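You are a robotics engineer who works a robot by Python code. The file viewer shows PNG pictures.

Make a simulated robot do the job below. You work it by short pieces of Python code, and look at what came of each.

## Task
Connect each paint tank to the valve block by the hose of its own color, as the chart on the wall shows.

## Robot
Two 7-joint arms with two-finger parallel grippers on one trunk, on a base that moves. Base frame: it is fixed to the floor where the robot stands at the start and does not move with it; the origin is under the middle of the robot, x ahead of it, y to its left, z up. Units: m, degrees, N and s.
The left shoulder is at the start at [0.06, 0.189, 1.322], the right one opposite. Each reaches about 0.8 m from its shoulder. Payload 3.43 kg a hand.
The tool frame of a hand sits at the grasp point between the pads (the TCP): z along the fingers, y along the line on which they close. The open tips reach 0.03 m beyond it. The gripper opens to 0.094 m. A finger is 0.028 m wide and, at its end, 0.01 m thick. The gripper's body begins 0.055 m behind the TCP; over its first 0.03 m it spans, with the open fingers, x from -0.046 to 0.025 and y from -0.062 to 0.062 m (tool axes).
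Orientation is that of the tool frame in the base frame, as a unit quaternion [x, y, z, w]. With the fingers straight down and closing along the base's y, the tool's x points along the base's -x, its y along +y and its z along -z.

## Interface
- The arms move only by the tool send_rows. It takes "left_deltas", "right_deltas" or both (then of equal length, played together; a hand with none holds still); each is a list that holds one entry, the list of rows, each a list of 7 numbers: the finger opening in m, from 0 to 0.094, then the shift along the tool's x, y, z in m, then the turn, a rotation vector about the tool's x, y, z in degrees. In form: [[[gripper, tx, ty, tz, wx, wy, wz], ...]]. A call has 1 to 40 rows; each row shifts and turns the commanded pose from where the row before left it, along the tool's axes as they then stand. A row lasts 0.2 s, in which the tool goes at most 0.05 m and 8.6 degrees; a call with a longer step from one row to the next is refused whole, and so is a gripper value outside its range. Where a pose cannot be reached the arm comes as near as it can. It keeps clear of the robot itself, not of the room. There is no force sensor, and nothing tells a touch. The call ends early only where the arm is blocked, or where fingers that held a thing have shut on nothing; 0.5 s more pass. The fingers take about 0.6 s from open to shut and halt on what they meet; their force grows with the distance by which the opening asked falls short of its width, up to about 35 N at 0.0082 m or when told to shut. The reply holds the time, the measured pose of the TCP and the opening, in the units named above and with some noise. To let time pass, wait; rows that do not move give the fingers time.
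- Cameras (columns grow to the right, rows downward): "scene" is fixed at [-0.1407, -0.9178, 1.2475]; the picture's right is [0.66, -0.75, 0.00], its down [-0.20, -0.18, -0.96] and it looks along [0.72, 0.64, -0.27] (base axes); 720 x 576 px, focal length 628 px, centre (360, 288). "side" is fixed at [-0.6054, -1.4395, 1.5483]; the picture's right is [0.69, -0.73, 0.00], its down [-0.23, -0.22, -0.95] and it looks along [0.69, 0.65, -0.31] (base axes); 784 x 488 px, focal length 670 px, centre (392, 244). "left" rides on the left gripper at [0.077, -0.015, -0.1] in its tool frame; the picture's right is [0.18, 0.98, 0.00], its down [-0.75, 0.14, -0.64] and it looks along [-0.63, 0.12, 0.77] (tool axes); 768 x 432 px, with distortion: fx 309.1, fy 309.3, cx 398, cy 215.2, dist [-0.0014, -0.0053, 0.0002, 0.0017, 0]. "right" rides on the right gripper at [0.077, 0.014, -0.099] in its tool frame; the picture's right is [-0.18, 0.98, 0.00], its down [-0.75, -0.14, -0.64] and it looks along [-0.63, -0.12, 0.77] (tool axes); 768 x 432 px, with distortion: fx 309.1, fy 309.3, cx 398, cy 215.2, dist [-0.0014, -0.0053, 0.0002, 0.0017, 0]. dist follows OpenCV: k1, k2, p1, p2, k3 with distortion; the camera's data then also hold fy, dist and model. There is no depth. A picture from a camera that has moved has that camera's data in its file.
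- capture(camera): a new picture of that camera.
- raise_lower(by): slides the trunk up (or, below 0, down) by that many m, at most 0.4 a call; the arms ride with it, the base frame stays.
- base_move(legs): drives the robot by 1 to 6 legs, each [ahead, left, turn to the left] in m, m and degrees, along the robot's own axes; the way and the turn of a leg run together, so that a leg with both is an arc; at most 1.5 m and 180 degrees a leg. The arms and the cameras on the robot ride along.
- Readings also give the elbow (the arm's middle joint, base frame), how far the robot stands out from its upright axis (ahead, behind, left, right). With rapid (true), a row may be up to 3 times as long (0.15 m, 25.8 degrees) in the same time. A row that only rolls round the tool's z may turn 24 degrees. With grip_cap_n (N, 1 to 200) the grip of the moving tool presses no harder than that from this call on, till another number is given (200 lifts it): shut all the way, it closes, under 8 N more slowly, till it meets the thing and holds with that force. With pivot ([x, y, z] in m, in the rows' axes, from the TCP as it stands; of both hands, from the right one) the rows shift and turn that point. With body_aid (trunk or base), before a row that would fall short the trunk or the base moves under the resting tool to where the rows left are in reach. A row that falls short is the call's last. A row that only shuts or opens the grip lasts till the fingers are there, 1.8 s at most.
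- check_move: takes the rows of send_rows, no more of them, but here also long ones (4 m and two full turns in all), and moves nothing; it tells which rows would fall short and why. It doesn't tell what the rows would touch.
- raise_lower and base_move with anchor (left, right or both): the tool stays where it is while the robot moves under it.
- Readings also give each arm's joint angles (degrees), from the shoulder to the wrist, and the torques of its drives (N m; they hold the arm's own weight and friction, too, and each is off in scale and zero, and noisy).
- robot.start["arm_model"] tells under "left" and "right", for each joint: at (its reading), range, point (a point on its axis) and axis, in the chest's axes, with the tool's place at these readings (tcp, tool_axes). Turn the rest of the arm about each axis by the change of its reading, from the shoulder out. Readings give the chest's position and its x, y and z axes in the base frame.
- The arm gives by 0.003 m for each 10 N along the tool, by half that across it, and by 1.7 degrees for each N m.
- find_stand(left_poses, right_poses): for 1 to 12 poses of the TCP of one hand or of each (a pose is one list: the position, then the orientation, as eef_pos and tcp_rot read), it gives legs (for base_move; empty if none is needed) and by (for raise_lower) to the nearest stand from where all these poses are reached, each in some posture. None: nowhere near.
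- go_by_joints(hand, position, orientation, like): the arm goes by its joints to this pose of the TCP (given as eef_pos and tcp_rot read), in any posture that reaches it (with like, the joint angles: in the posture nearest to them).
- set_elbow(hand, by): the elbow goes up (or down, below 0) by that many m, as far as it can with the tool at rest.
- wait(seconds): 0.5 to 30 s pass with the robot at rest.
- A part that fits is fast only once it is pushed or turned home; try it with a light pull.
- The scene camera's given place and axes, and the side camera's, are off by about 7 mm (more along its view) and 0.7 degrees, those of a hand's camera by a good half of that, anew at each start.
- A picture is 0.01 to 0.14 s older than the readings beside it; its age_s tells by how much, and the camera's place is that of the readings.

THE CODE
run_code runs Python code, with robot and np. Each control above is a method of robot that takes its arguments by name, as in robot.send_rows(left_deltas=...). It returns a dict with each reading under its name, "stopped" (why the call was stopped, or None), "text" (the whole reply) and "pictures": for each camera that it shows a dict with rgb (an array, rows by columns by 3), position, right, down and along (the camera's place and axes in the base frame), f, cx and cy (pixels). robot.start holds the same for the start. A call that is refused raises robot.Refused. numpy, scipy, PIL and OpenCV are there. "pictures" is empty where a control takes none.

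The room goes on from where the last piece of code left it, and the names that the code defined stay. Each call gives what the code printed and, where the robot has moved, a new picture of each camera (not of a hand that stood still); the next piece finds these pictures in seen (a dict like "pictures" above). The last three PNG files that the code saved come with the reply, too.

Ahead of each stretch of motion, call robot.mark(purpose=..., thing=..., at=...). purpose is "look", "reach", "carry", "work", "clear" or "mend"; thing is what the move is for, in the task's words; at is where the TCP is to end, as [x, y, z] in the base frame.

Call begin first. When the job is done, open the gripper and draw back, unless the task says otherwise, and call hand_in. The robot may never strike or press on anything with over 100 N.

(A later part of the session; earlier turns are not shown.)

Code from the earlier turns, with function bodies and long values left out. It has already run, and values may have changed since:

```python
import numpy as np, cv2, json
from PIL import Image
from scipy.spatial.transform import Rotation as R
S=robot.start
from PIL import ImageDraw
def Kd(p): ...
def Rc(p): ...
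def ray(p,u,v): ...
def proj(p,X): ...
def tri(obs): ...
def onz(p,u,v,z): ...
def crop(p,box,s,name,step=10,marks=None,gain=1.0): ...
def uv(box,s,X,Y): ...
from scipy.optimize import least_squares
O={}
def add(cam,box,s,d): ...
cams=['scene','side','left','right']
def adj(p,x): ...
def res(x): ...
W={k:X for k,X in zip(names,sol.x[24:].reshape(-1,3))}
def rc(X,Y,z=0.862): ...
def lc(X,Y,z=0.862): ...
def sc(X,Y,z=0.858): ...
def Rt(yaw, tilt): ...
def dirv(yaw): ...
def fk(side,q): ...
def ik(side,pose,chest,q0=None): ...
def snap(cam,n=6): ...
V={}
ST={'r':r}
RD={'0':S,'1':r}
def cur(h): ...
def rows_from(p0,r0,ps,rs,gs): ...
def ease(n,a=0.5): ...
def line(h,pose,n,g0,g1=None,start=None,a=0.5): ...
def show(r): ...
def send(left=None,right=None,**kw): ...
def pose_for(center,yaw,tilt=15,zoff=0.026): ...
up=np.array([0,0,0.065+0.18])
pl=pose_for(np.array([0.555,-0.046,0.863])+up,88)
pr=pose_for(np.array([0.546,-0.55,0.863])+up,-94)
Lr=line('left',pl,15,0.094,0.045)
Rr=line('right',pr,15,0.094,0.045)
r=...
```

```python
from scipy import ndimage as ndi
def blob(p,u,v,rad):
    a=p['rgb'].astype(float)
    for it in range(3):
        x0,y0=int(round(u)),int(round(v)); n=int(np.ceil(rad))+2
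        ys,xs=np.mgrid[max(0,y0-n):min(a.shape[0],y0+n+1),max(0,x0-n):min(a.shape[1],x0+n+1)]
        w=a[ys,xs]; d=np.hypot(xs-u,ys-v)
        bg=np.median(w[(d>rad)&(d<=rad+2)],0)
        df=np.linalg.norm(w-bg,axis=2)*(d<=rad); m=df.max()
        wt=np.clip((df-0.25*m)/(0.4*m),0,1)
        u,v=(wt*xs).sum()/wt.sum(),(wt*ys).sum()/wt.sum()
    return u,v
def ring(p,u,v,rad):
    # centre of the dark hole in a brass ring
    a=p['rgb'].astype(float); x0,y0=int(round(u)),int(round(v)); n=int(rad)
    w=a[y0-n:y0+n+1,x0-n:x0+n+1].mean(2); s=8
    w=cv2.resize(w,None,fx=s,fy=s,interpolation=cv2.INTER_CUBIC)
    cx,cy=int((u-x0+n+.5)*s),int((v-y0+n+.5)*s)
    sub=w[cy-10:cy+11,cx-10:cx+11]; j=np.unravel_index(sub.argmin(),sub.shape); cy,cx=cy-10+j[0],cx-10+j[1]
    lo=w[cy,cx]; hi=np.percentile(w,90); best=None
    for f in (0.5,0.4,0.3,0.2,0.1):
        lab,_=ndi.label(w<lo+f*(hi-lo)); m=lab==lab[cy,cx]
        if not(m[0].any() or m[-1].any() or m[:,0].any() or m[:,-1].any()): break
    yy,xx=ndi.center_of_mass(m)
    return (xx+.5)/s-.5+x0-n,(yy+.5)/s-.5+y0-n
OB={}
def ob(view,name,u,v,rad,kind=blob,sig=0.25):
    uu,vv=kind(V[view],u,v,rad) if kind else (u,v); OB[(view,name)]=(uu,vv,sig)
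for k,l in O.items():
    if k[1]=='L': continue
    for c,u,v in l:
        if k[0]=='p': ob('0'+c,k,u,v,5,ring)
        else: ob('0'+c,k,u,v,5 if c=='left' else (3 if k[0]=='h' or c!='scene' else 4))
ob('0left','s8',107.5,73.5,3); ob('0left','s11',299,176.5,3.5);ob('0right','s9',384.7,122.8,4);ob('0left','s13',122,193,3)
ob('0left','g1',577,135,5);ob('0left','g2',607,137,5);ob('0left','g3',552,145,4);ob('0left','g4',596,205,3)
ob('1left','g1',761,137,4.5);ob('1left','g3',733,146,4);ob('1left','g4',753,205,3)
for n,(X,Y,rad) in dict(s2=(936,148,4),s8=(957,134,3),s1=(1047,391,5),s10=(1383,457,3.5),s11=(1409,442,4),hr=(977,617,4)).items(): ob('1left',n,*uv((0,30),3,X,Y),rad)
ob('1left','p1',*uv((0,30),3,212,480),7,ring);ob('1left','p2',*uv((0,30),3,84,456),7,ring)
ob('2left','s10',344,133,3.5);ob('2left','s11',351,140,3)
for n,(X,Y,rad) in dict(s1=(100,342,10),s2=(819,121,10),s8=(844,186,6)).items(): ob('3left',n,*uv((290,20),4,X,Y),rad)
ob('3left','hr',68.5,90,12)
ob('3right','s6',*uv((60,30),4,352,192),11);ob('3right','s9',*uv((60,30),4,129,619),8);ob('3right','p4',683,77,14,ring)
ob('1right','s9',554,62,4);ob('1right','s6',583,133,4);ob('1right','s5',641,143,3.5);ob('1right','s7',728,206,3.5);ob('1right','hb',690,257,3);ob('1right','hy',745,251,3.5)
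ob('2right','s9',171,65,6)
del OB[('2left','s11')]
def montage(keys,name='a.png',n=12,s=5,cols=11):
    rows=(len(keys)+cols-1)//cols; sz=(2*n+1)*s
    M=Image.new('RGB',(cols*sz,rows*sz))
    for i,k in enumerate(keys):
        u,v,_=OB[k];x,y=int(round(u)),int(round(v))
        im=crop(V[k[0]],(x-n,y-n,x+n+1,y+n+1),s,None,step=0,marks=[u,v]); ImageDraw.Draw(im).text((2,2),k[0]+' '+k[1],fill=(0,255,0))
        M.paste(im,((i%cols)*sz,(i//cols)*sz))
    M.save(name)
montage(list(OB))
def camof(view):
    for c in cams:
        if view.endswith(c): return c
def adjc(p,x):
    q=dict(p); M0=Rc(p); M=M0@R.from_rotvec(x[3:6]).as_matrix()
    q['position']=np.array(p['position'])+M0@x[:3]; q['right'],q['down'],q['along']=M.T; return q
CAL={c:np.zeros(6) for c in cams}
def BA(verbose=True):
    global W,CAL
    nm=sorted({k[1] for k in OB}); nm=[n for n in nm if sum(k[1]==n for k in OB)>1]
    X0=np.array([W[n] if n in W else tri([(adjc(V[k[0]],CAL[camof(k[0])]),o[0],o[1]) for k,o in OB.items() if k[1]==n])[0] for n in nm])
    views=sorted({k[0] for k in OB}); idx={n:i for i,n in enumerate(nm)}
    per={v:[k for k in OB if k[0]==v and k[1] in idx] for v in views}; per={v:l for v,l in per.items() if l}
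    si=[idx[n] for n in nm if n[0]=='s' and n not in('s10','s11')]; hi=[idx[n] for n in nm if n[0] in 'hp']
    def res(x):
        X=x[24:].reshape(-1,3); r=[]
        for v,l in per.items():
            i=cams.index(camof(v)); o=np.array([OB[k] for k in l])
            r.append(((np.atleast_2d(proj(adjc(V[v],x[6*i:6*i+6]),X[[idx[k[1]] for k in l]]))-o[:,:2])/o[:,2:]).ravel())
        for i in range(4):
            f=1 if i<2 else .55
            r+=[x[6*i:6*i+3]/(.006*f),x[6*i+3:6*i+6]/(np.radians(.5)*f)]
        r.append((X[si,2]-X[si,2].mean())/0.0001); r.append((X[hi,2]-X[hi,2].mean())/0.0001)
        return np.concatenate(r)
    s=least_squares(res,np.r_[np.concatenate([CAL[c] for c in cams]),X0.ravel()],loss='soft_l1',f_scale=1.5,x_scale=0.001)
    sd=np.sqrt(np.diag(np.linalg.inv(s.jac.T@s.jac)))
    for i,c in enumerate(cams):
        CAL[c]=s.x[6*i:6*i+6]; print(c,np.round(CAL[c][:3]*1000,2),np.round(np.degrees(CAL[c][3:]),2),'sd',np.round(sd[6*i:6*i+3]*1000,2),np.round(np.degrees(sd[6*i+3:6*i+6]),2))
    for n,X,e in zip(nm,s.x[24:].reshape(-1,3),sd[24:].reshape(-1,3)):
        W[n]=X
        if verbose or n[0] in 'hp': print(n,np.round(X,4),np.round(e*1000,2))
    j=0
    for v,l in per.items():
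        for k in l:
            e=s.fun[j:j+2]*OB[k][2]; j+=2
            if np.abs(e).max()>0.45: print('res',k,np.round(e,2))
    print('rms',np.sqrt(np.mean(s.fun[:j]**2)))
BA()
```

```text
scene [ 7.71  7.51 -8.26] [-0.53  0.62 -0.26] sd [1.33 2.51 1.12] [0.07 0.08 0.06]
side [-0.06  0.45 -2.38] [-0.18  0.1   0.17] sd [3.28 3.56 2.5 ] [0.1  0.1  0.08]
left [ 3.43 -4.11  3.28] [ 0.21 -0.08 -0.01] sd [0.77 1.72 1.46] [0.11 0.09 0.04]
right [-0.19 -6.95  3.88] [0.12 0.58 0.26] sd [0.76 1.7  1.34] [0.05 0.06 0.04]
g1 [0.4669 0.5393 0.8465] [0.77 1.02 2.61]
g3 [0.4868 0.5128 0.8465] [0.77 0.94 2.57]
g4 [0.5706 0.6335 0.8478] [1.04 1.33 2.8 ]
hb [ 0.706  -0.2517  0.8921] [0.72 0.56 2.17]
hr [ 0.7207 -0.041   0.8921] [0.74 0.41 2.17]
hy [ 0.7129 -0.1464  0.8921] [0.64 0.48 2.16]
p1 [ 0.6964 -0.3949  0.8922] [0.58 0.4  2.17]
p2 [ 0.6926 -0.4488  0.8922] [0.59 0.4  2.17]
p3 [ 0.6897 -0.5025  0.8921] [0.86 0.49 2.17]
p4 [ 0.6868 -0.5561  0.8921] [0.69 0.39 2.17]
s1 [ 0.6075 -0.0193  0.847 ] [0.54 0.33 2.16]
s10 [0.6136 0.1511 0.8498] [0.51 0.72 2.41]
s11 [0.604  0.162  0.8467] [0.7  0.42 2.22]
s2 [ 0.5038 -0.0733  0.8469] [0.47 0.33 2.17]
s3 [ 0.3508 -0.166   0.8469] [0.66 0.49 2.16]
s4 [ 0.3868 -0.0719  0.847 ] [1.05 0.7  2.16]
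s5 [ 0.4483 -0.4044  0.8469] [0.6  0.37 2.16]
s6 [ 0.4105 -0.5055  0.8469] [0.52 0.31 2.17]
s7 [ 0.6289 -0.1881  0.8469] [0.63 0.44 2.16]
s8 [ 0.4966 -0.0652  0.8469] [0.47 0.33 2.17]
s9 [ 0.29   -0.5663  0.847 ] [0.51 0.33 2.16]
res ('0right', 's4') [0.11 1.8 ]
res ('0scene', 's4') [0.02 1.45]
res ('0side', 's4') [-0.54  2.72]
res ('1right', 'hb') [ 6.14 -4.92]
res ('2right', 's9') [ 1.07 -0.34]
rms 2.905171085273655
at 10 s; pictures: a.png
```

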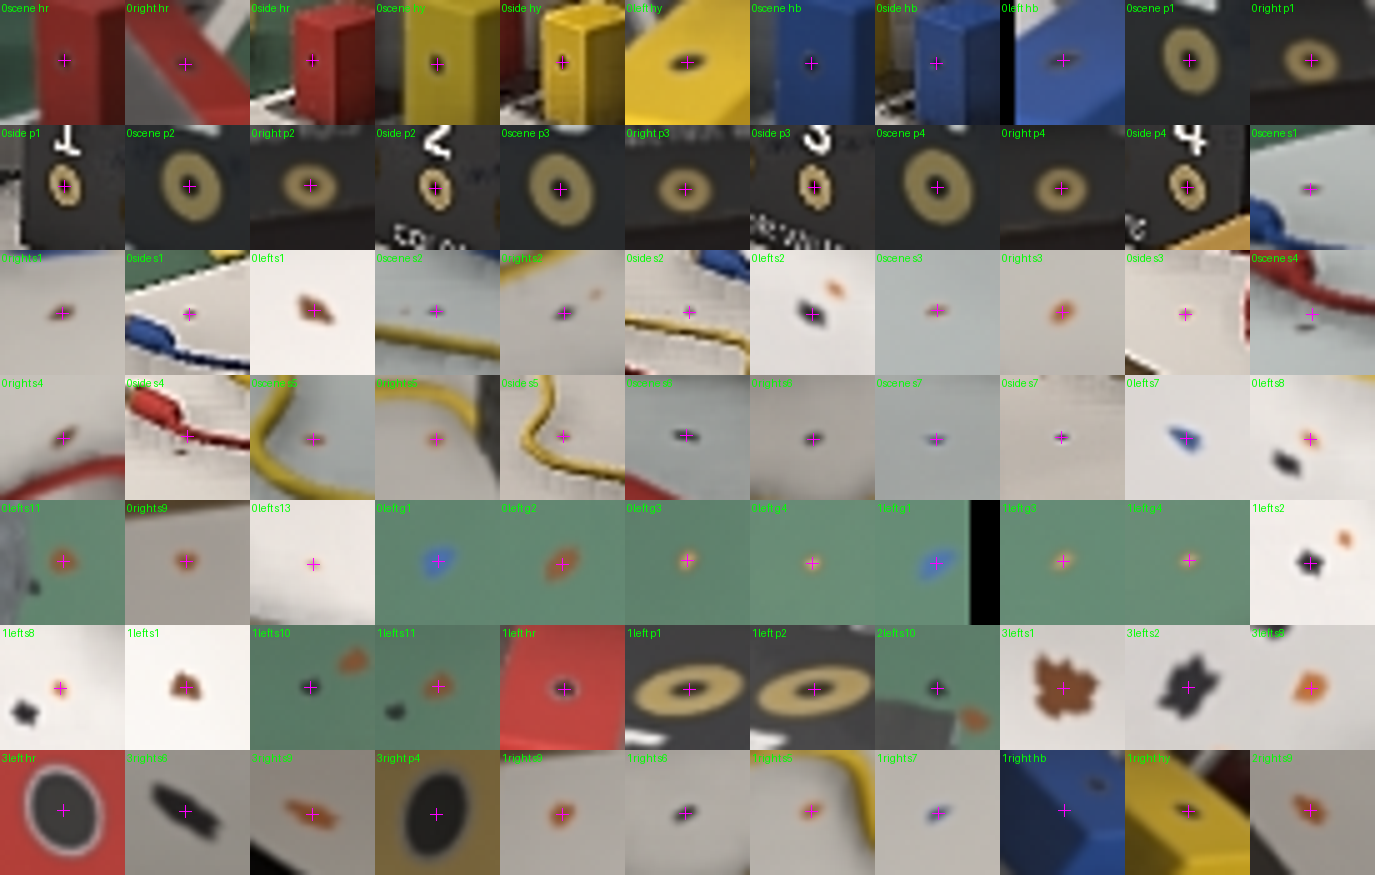

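```python
for k in [('0scene','s4'),('0side','s4'),('0right','s4')]: del OB[k]
ob('1right','hb',697,252,3)
def tile(ims,name,cols=2):
    w=max(i.width for i in ims);h=max(i.height for i in ims);rows=(len(ims)+cols-1)//cols
    M=Image.new('RGB',(w*cols,h*rows))
    for j,i in enumerate(ims): M.paste(i,((j%cols)*w,(j//cols)*h))
    M.save(name)
def around(p,u,v,n,s,**kw): return crop(p,(int(u)-n,int(v)-n,int(u)+n,int(v)+n),s,None,**kw)
tile([around(V['0left'],283,145,30,7,gain=1.3),around(V['1left'],500,180,30,7,gain=1.3),around(V['3left'],340,150,30,7,gain=1.3),around(V['3left'],452,170,30,7,gain=1.3),
      around(V['1right'],290,190,30,7,gain=1.3),around(V['0right'],505,150,30,7,gain=1.3),around(V['3right'],338,180,30,7,gain=1.3),around(V['2right'],448,160,30,7,gain=1.3)],'a.png',4)
# nominal mount from averages
MT={}
for h in ('left','right'):
    ps=[];rs=[]
    for k in '0123':
        r=RD[k];p=np.array(r[h+'_eef_pos']);q=R.from_quat(r[h+'_tcp_rot']);v=V[k+h]
        ps.append(q.inv().apply(v['position']-p)); rs.append((q.inv()*R.from_matrix(Rc(v))).as_quat())
    MT[h]=(np.mean(ps,0),R.from_quat(rs).mean()); print(h,MT[h][0],'\n',MT[h][1].as_matrix().T.round(4))
crop(V['0scene'],(160,0,320,190),6,'b.png',gain=1.4)
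```

```text
left [ 0.07701218 -0.01495368 -0.099177  ] 
 [[ 0.1839  0.9829 -0.0011]
 [-0.7531  0.1402 -0.6428]
 [-0.6317  0.1191  0.766 ]]
right [ 0.07622526  0.01446504 -0.10046635] 
 [[-1.839e-01  9.830e-01 -8.000e-04]
 [-7.541e-01 -1.416e-01 -6.413e-01]
 [-6.305e-01 -1.173e-01  7.673e-01]]
at 10 s; pictures: a.png, b.png
```

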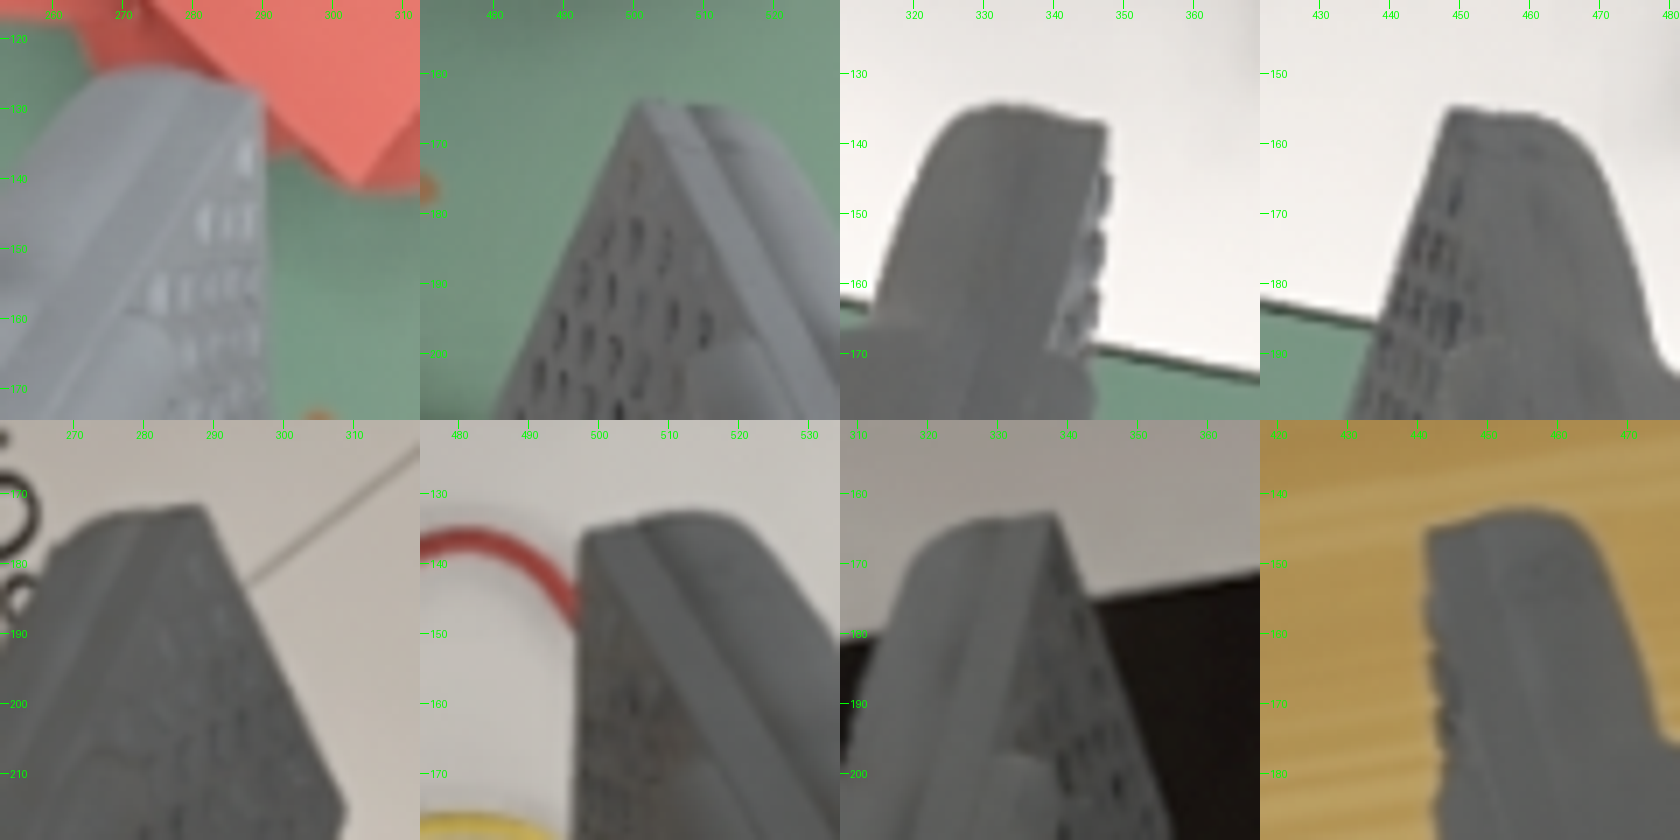

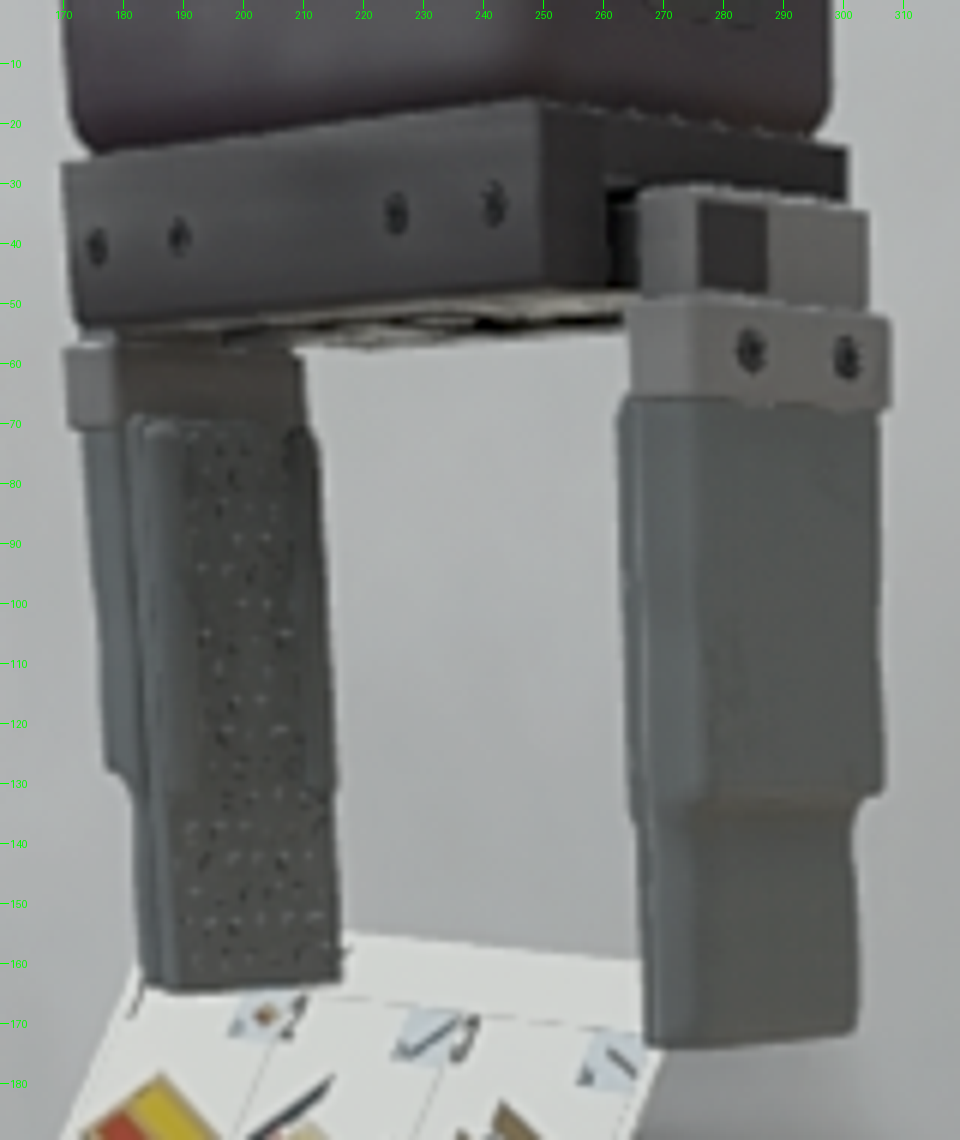

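```python
def mk(sg):
    rt=np.array([0.1839*sg,0.98295,0]);al=np.array([-0.6311,0.1181*sg,0.7667]);rt/=np.linalg.norm(rt);al-=rt*(al@rt);al/=np.linalg.norm(al)
    return R.from_matrix(np.stack([rt,np.cross(al,rt),al],1))
MT={'left':(np.array([0.0769,-0.0146,-0.0997]),mk(1)),'right':(np.array([0.0767,0.0143,-0.0994]),mk(-1))}
def toolpose(p,h):
    q=R.from_matrix(Rc(p))*MT[h][1].inv(); return np.array(p['position'])-q.apply(MT[h][0]),q
def toolcam(h,x=None):
    p=dict(V['0'+h]); p['position']=MT[h][0]; p['right'],p['down'],p['along']=MT[h][1].as_matrix().T
    return adjc(p,CAL[h] if x is None else x)
FO={'left':[(-.047,290.2,127.6),(.047,500.3,163.6),(-.02205,347.7,137.2),(.02205,448.3,154.5)],
    'right':[(-.04695,288.3,171.4),(.04695,497.5,135.3),(-.02265,338.2,162.6),(.02265,441,145.0)]}
for h in FO:
    for x in (np.zeros(6),CAL[h]):
        print(h,[np.round(proj(toolcam(h,x),[0.013,y,0.03])-[u,v],1).tolist() for y,u,v in FO[h]])
pt,qt=toolpose(V['0right'],'right')
SF=[((1,.047),189.5,165.2),((-1,.047),216.3,163.3),((1,-.047),267,174.2)]
print([np.round(proj(adjc(V['0scene'],CAL['scene']),pt+qt.apply([a*.013,y,.03]))-[u,v],1) for (a,y),u,v in SF])
EX=np.array([0.013,0.03,0.0]); EXTRA=[]
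def BA(verbose=True):
    global W,CAL,EX,VP
    nm=sorted({k[1] for k in OB}); nm=[n for n in nm if sum(k[1]==n for k in OB)>1]
    X0=np.array([W[n] if n in W else tri([(adjc(V[k[0]],CAL[camof(k[0])]),o[0],o[1]) for k,o in OB.items() if k[1]==n])[0] for n in nm])
    views=sorted({k[0] for k in OB}); idx={n:i for i,n in enumerate(nm)}
    per={v:[k for k in OB if k[0]==v and k[1] in idx] for v in views}; per={v:l for v,l in per.items() if l}
    si=[idx[n] for n in nm if n[0] in 'sg']; hi=[idx[n] for n in nm if n[0] in 'hp']
    def res(x):
        X=x[27:].reshape(-1,3); r=[]; wx,wz,wy=x[24:27]
        for v,l in per.items():
            i=cams.index(camof(v)); o=np.array([OB[k] for k in l])
            r.append(((np.atleast_2d(proj(adjc(V[v],x[6*i:6*i+6]),X[[idx[k[1]] for k in l]]))-o[:,:2])/o[:,2:]).ravel())
        for h in FO:
            i=cams.index(h); o=np.array(FO[h])
            e=proj(toolcam(h,x[6*i:6*i+6]),np.c_[np.full(4,wx),o[:,0]+np.sign(o[:,0])*wy,np.full(4,wz)])-o[:,1:]
            r.append((e/np.array([[.5,.4],[.5,.4],[3,1],[3,1]])).ravel())
        for (a,y),u,v in SF: r.append((proj(adjc(V['0scene'],x[:6]),pt+qt.apply([a*wx,y+np.sign(y)*wy,wz]))-[u,v])/[.8,.5])
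        r.append([(wx-.013)/.001,(wz-.03)/.0005,wy/.0005])
        for i in range(4):
            f=1 if i<2 else .55
            r+=[x[6*i:6*i+3]/(.006*f),x[6*i+3:6*i+6]/(np.radians(.5)*f)]
        r.append((X[si,2]-X[si,2].mean())/0.0001); r.append((X[hi,2]-X[hi,2].mean())/0.0001)
        return np.concatenate(r)
    s=least_squares(res,np.r_[np.concatenate([CAL[c] for c in cams]),EX,X0.ravel()],loss='soft_l1',f_scale=1.5,x_scale=0.001)
    sd=np.sqrt(np.diag(np.linalg.inv(s.jac.T@s.jac))); EX=s.x[24:27]; print('finger',EX)
    for i,c in enumerate(cams):
        CAL[c]=s.x[6*i:6*i+6]; print(c,np.round(CAL[c][:3]*1000,2),np.round(np.degrees(CAL[c][3:]),2),'sd',np.round(sd[6*i:6*i+3]*1000,2),np.round(np.degrees(sd[6*i+3:6*i+6]),2))
    for n,X,e in zip(nm,s.x[27:].reshape(-1,3),sd[27:].reshape(-1,3)):
        W[n]=X
        if verbose or n[0] in 'hp' or n=='s1': print(n,np.round(X,4),np.round(e*1000,2))
    j=0
    for v,l in per.items():
        for k in l:
            e=s.fun[j:j+2]*OB[k][2]; j+=2
            if np.abs(e).max()>0.45: print('res',k,np.round(e,2))
    print('rms',np.sqrt(np.mean(s.fun[:j]**2)),'fing',np.round(s.fun[j:j+22],1))
BA()
```

```text
left [[8.9, -2.5], [0.4, -4.0], [7.9, -2.5], [1.8, -3.6]]
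left [[-0.9, 6.1], [-4.2, 4.7], [-0.4, 6.2], [-4.1, 5.1]]
right [[7.7, -11.9], [0.5, -10.7], [7.0, -11.6], [1.5, -10.8]]
right [[1.7, 2.6], [0.1, 3.4], [2.5, 2.8], [-0.2, 3.4]]
[array([ 1.2, -4.5]), array([ 0.5, -4.4]), array([-0.7, -5.4])]
finger [0.01325117 0.02997528 0.00104763]
scene [ 7.75  3.3  -8.42] [-0.6   0.62 -0.2 ] sd [0.63 0.72 0.79] [0.04 0.04 0.05]
side [ 1.17 -2.15 -0.33] [-0.17  0.07  0.23] sd [3.16 3.06 2.28] [0.1  0.1  0.08]
left [ 2.55 -1.39  1.79] [ 0.32 -0.01 -0.03] sd [0.26 0.53 0.48] [0.05 0.03 0.03]
right [ 0.33 -5.39  1.8 ] [0.07 0.57 0.27] sd [0.21 0.48 0.43] [0.03 0.02 0.03]
g1 [0.4668 0.5385 0.8498] [0.58 0.55 0.62]
g3 [0.4867 0.512  0.8498] [0.57 0.52 0.62]
g4 [0.5707 0.634  0.8498] [0.7  0.72 0.62]
hb [ 0.7061 -0.2506  0.8948] [0.42 0.38 0.66]
hr [ 0.7213 -0.0406  0.8949] [0.37 0.34 0.66]
hy [ 0.7134 -0.1459  0.8948] [0.41 0.38 0.66]
p1 [ 0.6969 -0.3944  0.8949] [0.41 0.33 0.66]
p2 [ 0.6932 -0.4483  0.8949] [0.42 0.34 0.66]
p3 [ 0.6902 -0.502   0.8949] [0.69 0.43 0.66]
p4 [ 0.6873 -0.5555  0.8948] [0.33 0.3  0.66]
s1 [ 0.608  -0.0191  0.8498] [0.23 0.24 0.61]
s10 [0.6147 0.1522 0.8498] [0.36 0.74 0.62]
s11 [0.6041 0.1617 0.8498] [0.43 0.34 0.62]
s2 [ 0.5043 -0.0733  0.8498] [0.25 0.23 0.61]
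s3 [ 0.3514 -0.1655  0.8498] [0.41 0.45 0.61]
s5 [ 0.4488 -0.4039  0.8498] [0.4  0.35 0.61]
s6 [ 0.4111 -0.5049  0.8498] [0.26 0.22 0.61]
s7 [ 0.6294 -0.1876  0.8498] [0.38 0.37 0.62]
s8 [ 0.4971 -0.0651  0.8498] [0.27 0.23 0.61]
s9 [ 0.2904 -0.5658  0.8498] [0.33 0.24 0.61]
res ('1left', 's2') [ 0.48 -0.14]
res ('1left', 's1') [0.48 0.1 ]
res ('1left', 's10') [ 0.51 -0.11]
res ('2left', 's10') [-0.13 -0.69]
res ('2right', 's9') [ 0.98 -0.28]
rms 0.8031830375866198 fing [-1.   0.9 -2.9 -0.  -0.2  0.5 -0.2  0.3 -0.3 -1.1 -0.3 -0.4 -0.  -0.2
  0.1 -0.3  0.  -0.  -0.3 -0.3 -0.2 -0.3]
at 10 s; pictures: none, as the robot has not moved
```

```python
def cal(view): return adjc(V[view],CAL[camof(view)])
SH=dict(rb=0.009,lb=0.006,lc=0.030,lp=0.030,rp=0.0025)
def axis(yaw,pitch): 
    y,p=np.radians([yaw,pitch]); return np.array([np.cos(y)*np.cos(p),np.sin(y)*np.cos(p),np.sin(p)])
def edges(p,F,a,sh,parts='cbfpt'):
    C=p['position']; w=C-F; w=w-a*(w@a); D=np.linalg.norm(w); e1=w/D; e2=np.cross(a,e1); A=[];B=[]
    def sil(r,ts):
        for sg in (1,-1):
            n=e1*r/D+sg*e2*np.sqrt(1-(r/D)**2)
            for t in ts: A.append(F+a*t+n*r);B.append(F+a*(t+1e-4)+n*r)
    def arc(r,t):
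        for th in np.radians(np.linspace(-55,55,9)):
            A.append(F+a*t+r*(e1*np.cos(th)+e2*np.sin(th)));B.append(F+a*t+r*(e1*np.cos(th+.01)+e2*np.sin(th+.01)))
    if 'c' in parts: sil(sh['rb'],np.linspace(-0.027,-0.003,10))
    if 'b' in parts: arc(sh['rb'],-sh['lb'])
    if 'f' in parts: arc(sh['rb'],0)
    if 'p' in parts: sil(sh['rp'],np.linspace(0.016,0.026,4))
    if 't' in parts:
        c=F+a*(sh['lp']-sh['rp']); v=(c-C)/np.linalg.norm(c-C); f1=a-v*(a@v); f1/=np.linalg.norm(f1); f2=np.cross(v,f1)
        for th in np.radians(np.linspace(-70,70,7)):
            A.append(c+sh['rp']*(f1*np.cos(th)+f2*np.sin(th)));B.append(c+sh['rp']*(f1*np.cos(th+.01)+f2*np.sin(th+.01)))
    a2=proj(p,np.array(A));t=proj(p,np.array(B))-a2;t/=np.linalg.norm(t,axis=1)[:,None]
    return a2,np.c_[-t[:,1],t[:,0]]
def find_edges(p,pts,nrm,w):
    img=p['rgb'].astype(np.float32); ts=np.arange(-w,w+.01,0.1)
    P=pts[:,None]+nrm[:,None]*ts[None,:,None]
    def smp(P): return np.stack([ndi.map_coordinates(img[...,c],[P[...,1],P[...,0]],order=1,mode='nearest') for c in range(3)],-1)
    g=np.linalg.norm(smp(P+nrm[:,None]*.7)-smp(P-nrm[:,None]*.7),axis=2)
    g=ndi.gaussian_filter1d(g,3,axis=1,mode='nearest')
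    return pts+nrm*ts[g.argmax(1)][:,None]
def draw(p,F,a,n=45,s=6,parts='cbfpt',gain=1.3,extra=None):
    u,v=proj(p,F-a*0.003); box=(int(u)-n,int(v)-n,int(u)+n,int(v)+n); im=crop(p,box,s,None,gain=gain,step=20); d=ImageDraw.Draw(im)
    for q in edges(p,F,a,SH,parts)[0]:
        X,Y=(q[0]-box[0]+.5)*s,(q[1]-box[1]+.5)*s; d.ellipse([X-1,Y-1,X+1,Y+1],fill=(0,255,0))
    if extra is not None:
        for q in np.atleast_2d(proj(p,extra)):
            X,Y=(q[0]-box[0]+.5)*s,(q[1]-box[1]+.5)*s; d.line([X-5,Y,X+5,Y],fill=(255,0,255));d.line([X,Y-5,X,Y+5],fill=(255,0,255))
    return im
PL={}
init=dict(bL=('3left',(290,20),(392,519),(445,229)),yL=('3left',(290,20),(818,620),(982,374)),rL=('3left',(290,20),(1134,673),(1367,452)),
 bR=('3right',(60,30),(1375,480),(1300,193)),yR=('3right',(60,30),(808,561),(607,302)),rR=('3right',(60,30),(449,631),(186,402)))
for k,(vw,o,t,b) in init.items():
    T=onz(cal(vw),*uv(o,4,*t),.859);Bk=onz(cal(vw),*uv(o,4,*b),.859);a=(T-Bk)/np.linalg.norm(T-Bk)
    F=T-a*0.0275; PL[k]=np.array([F[0],F[1],np.degrees(np.arctan2(a[1],a[0]))]); print(k,PL[k],np.linalg.norm(T-Bk))
use=[(k,init[k][0]) for k in init]+[('bL','1left'),('yL','1left')]
ks=list(PL); sk=list(SH)
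x=np.r_[np.concatenate([PL[k] for k in ks]),[SH[k] for k in sk]]
def unp(x,k):
    i=ks.index(k);sh=dict(zip(sk,x[18:]));return np.array([x[3*i],x[3*i+1],0.8498+sh['rb']]),axis(x[3*i+2],0),sh
CV={vw:cal(vw) for _,vw in use}
for w in (3,2,1.5,1.2):
    tg=[]
    for k,vw in use:
        e,n=edges(CV[vw],*unp(x,k)); tg.append((find_edges(CV[vw],e,n,w),n))
    s=least_squares(lambda x:np.concatenate([((edges(CV[vw],*unp(x,k))[0]-t)*n).sum(1) for (k,vw),(t,n) in zip(use,tg)]),x,loss='soft_l1',f_scale=.3,x_scale='jac');x=s.x
print(np.std(s.fun)); SH=dict(zip(sk,x[18:])); print(SH)
for i,k in enumerate(ks): PL[k]=x[3*i:3*i+3]; print(k,PL[k].round(4))
tile([draw(CV[vw],*unp(x,k)[:2],n=50,s=4) for k,vw in use],'a.png',4)
```

```text
bL [ 5.54545437e-01 -2.51390775e-02  8.87786477e+01] 0.056508588547070596
yL [ 4.69046731e-01 -1.47536370e-02  8.66595660e+01] 0.05746540230557874
rL [ 4.01861264e-01 -1.22620348e-02  8.55186304e+01] 0.057096656552347726
bR [  0.54430708  -0.56697607 -92.20799824] 0.05670515237235076
yR [  0.43811719  -0.55563332 -94.05824602] 0.05744593798250772
rR [  0.36163098  -0.55224537 -95.5219404 ] 0.057468685834243416
0.43585387605521353
{'rb': np.float64(0.008500358793566665), 'lb': np.float64(0.006114979969185032), 'lc': np.float64(-530976.093315124), 'lp': np.float64(0.030370001032208594), 'rp': np.float64(0.0027290811416176707)}
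bL [ 5.54700e-01 -2.56000e-02  8.88807e+01]
yL [ 4.69100e-01 -1.51000e-02  8.66631e+01]
rL [ 4.01100e-01 -1.21000e-02  8.66034e+01]
bR [  0.5443  -0.5671 -91.9064]
yR [  0.4379  -0.5556 -94.188 ]
rR [  0.361   -0.5521 -95.6434]
at 10 s; pictures: a.png
```

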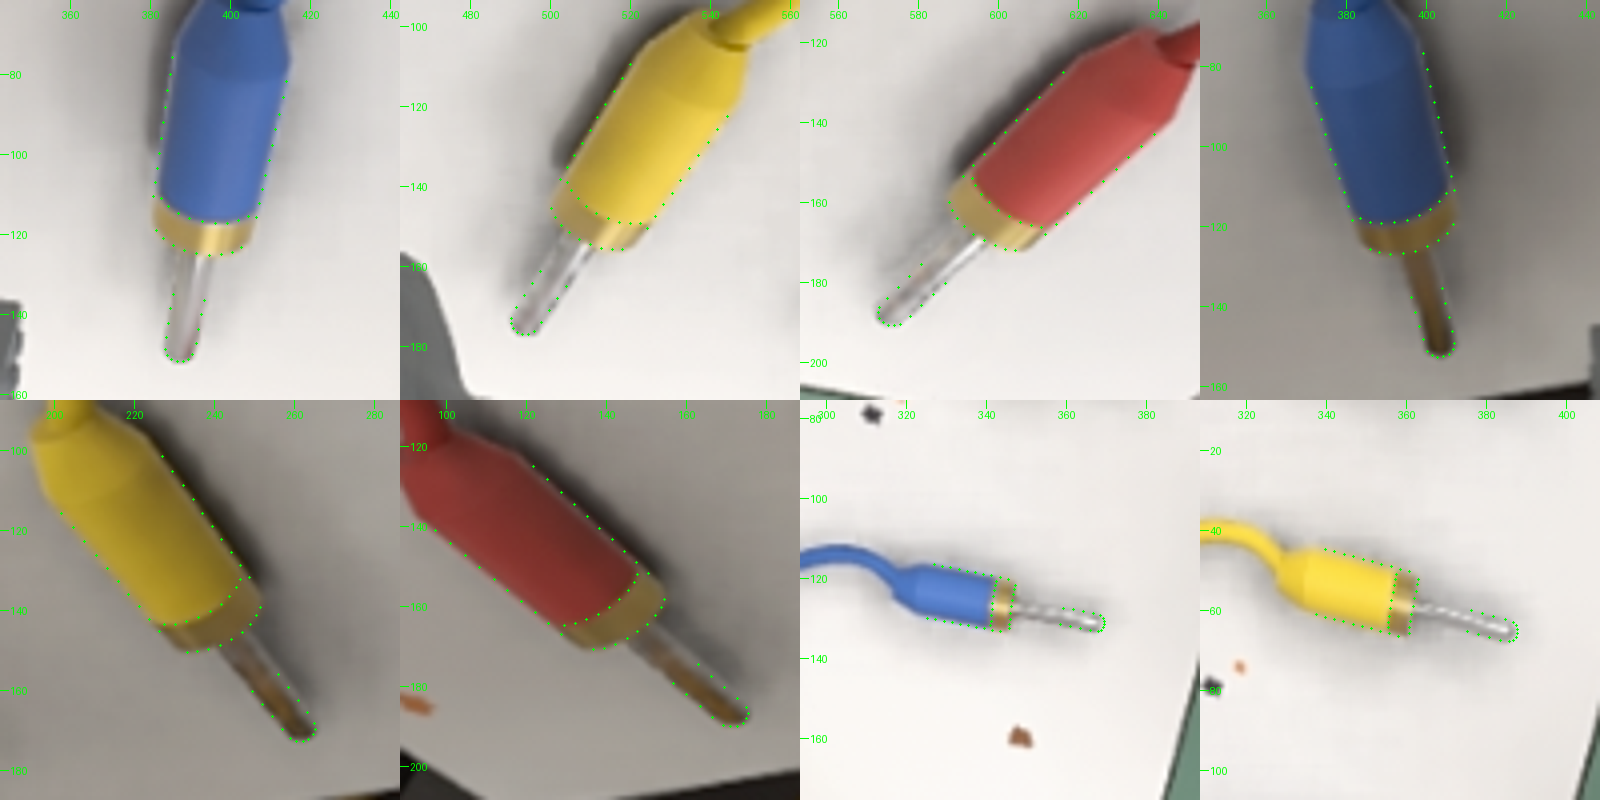

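```python
SH=dict(rb=0.0085,lb=0.006,lc=0.03,lp=0.0302,rp=0.0026)
ZA=0.8583; BACK=0.019; ZOFF=0.0266
def cur(h):
    return toolpose(robot.capture(camera=h)['pictures'][h],h)
def grasp_pose(k,dz=0):
    x,y,yaw=PL[k]; return pose_for(np.array([x,y,ZA+dz])-BACK*dirv(yaw),yaw,15,ZOFF)
def err(h,pose):
    p,q=cur(h); e=p-pose[:3]; print(h,'err mm',np.round(e*1000,2),'deg',np.round(np.degrees((q*R.from_quat(pose[3:]).inv()).as_rotvec()),2)); return e
gl,gr=grasp_pose('bL',0.002),grasp_pose('bR',0.002)
robot.mark(purpose='reach',thing='both ends of the blue hose',at=[float(a) for a in gr[:3]])
RD['4']=send(line('left',gl,5,0.045,0.036,a=.9),line('right',gr,5,0.045,0.036,a=.9))
err('left',gl);err('right',gr)
for c in ('left','right'): V['4'+c]=snap(c)
def plug3(k): return np.array([PL[k][0],PL[k][1],ZA]),axis(PL[k][2],0)
tile([draw(cal('4left'),*plug3('bL'),n=70,s=5),draw(cal('4right'),*plug3('bR'),n=70,s=5)],'a.png')
```

```text
t 11.3 stopped None
left [0.5543, -0.0514, 0.8862] [-0.693, 0.708, 0.095, 0.094] 0.037 [-5.4, 41.7, 27.2, 76.3, -24.9, 38.7, 114.3] [-1.88, -17.54, -9.62, -3.4, -0.27, 0.25, -0.03]
right [0.5434, -0.5414, 0.8861] [0.713, 0.688, -0.092, 0.094] 0.0361 [6.1, 43.9, 19.9, 84.4, -28.1, 33.4, 109.8] [-0.52, -12.02, -8.03, -4.82, -0.22, -0.12, 0.0]
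chest [0.0471, -0.2513, 1.1425] [0.563, 0.243, 0.26, 0.318]
left err mm [ 0.72 -0.11 -0.59] deg [ 0.31  0.21 -0.13]
right err mm [-0.24  0.83  1.11] deg [-0.06 -0.43 -0.01]
at 11 s; pictures: scene, right, left, side, a.png
```

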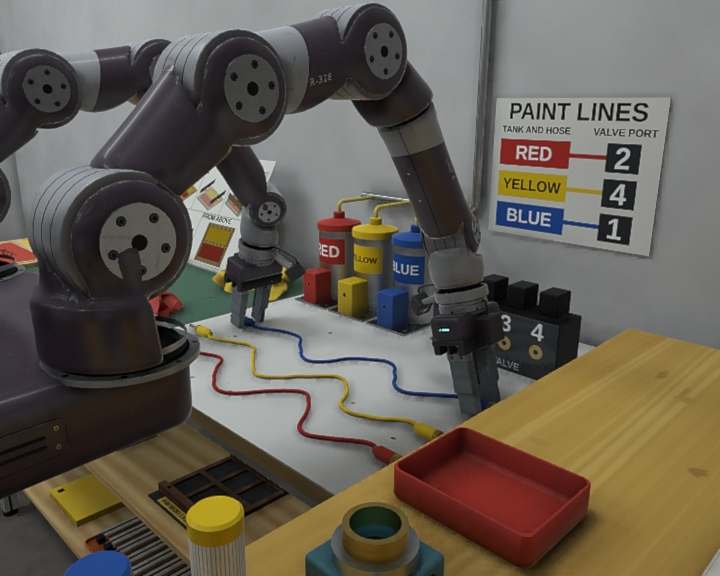

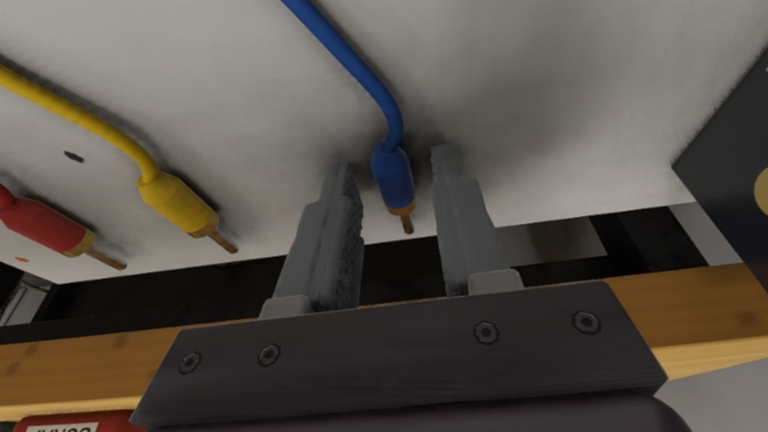

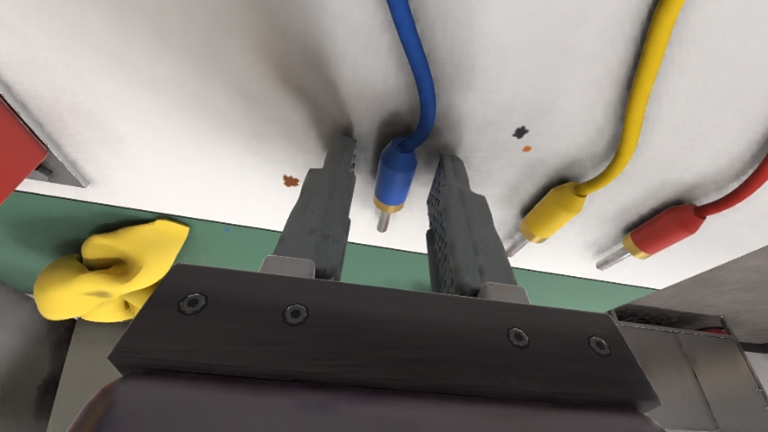

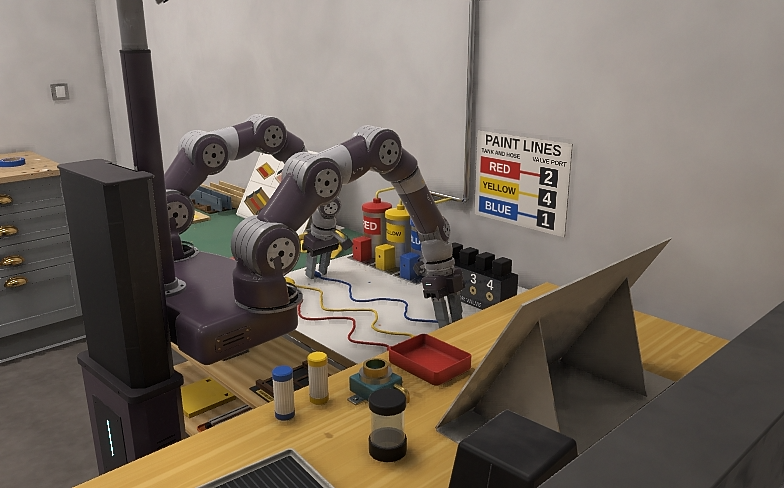

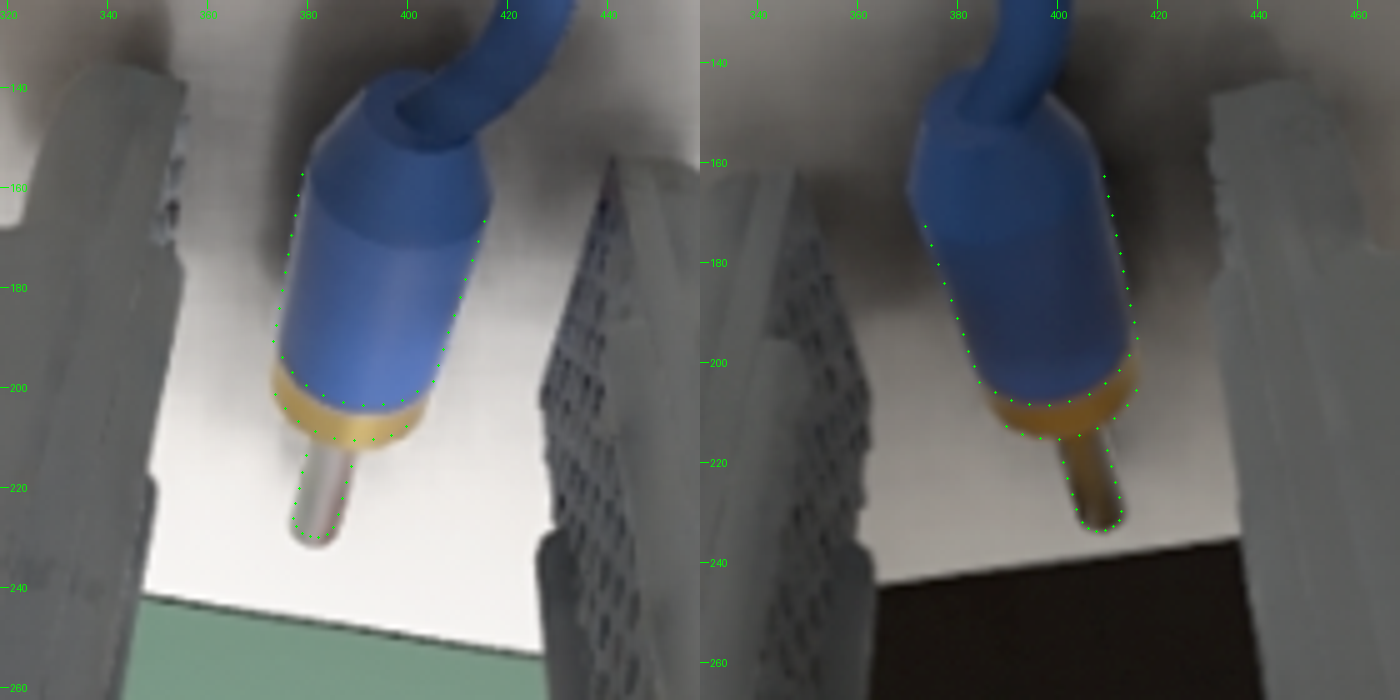

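```python
def auto(view,name,rad,kind=blob,sig=0.25):
    u,v=proj(cal(view),W[name]); ob(view,name,u,v,rad,kind,sig); print(view,name,np.round(np.array(OB[(view,name)][:2])-[u,v],2))
auto('4left','s1',12);auto('4left','s2',11);auto('4left','s8',7);auto('4right','s6',13);auto('4right','s9',8,sig=.5)
BA(False)
gl,gr=grasp_pose('bL'),grasp_pose('bR')
robot.mark(purpose='reach',thing='both ends of the blue hose',at=[float(a) for a in gr[:3]])
Z=[0.]*6
RD['5']=send(line('left',gl,1,0.028)+[[0.0]+Z],line('right',gr,1,0.028)+[[0.0]+Z])
err('left',gl);err('right',gr)
for c in ('left','right'): V['5'+c]=snap(c)
tile([draw(cal('5left'),*plug3('bL'),n=70,s=5),draw(cal('5right'),*plug3('bR'),n=70,s=5)],'a.png')
```

```text
4left s1 [0.05 1.5 ]
4left s2 [-0.27  2.34]
4left s8 [-0.42  2.27]
4right s6 [-3.9  -0.34]
4right s9 [-2.26  0.22]
finger [0.01336611 0.03011932 0.00096296]
scene [ 7.43  3.47 -7.74] [-0.58  0.63 -0.18] sd [0.64 0.72 0.78] [0.04 0.04 0.05]
side [ 1.   -2.07  0.56] [-0.17  0.07  0.25] sd [3.17 3.09 2.27] [0.1  0.1  0.08]
left [ 2.42 -2.05  2.25] [ 0.21 -0.01 -0.01] sd [0.23 0.52 0.48] [0.05 0.03 0.03]
right [ 0.26 -5.56  2.17] [0.07 0.6  0.27] sd [0.22 0.48 0.44] [0.03 0.02 0.03]
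hb [ 0.706  -0.2502  0.8949] [0.41 0.4  0.65]
hr [ 0.7207 -0.0408  0.895 ] [0.35 0.33 0.66]
hy [ 0.7133 -0.1456  0.8949] [0.4  0.39 0.65]
p1 [ 0.6968 -0.394   0.8949] [0.41 0.34 0.66]
p2 [ 0.6931 -0.4479  0.8949] [0.41 0.34 0.66]
p3 [ 0.6899 -0.5017  0.8949] [0.69 0.44 0.66]
p4 [ 0.6869 -0.5553  0.8949] [0.32 0.3  0.66]
s1 [ 0.608  -0.0189  0.85  ] [0.19 0.27 0.61]
res ('1left', 'g1') [0.13 0.46]
res ('1left', 's2') [ 0.8  -0.14]
res ('1left', 's8') [ 0.66 -0.08]
res ('1left', 's1') [ 0.67 -0.04]
res ('1left', 's10') [ 0.69 -0.2 ]
res ('2left', 's10') [-0.22 -0.92]
res ('3left', 's2') [-0.22  0.83]
res ('3left', 's8') [-0.3   0.66]
res ('3right', 's6') [-2.12 -0.25]
res ('3right', 's9') [-1.05  0.54]
res ('4left', 's1') [-0.06 -0.47]
res ('4left', 's2') [ 0.11 -0.76]
res ('4left', 's8') [ 0.17 -0.89]
res ('4right', 's6') [0.87 0.34]
res ('4right', 's9') [1.   0.25]
rms 1.309395327259082 fing [-0.6  1.5 -1.8  0.5 -0.1  0.8 -0.1  0.5 -0.8 -1.4 -0.5 -0.9 -0.1 -0.4
  0.  -0.5  0.1  0.   0.1 -0.3 -0.1 -0.3]
t 12.5 stopped None
left [0.5546, -0.0515, 0.8839] [-0.693, 0.709, 0.091, 0.094] 0.0153 [-5.2, 41.6, 27.4, 76.5, -24.7, 38.0, 114.2] [-1.72, -16.97, -9.86, -3.79, -0.24, 0.34, -0.05]
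right [0.5443, -0.5412, 0.8829] [0.711, 0.691, -0.097, 0.087] 0.0156 [6.2, 44.9, 19.5, 83.6, -27.4, 34.2, 108.4] [-0.51, -11.62, -8.03, -4.98, -0.24, -0.01, -0.03]
chest [0.0471, -0.2513, 1.1425] [0.562, 0.243, 0.26, 0.319]
left err mm [ 0.15 -1.25 -0.47] deg [-0.09 -0.12 -0.12]
right err mm [-0.06 -0.32 -0.69] deg [0.1  0.44 0.19]
at 13 s; pictures: scene, right, left, side, a.png
```

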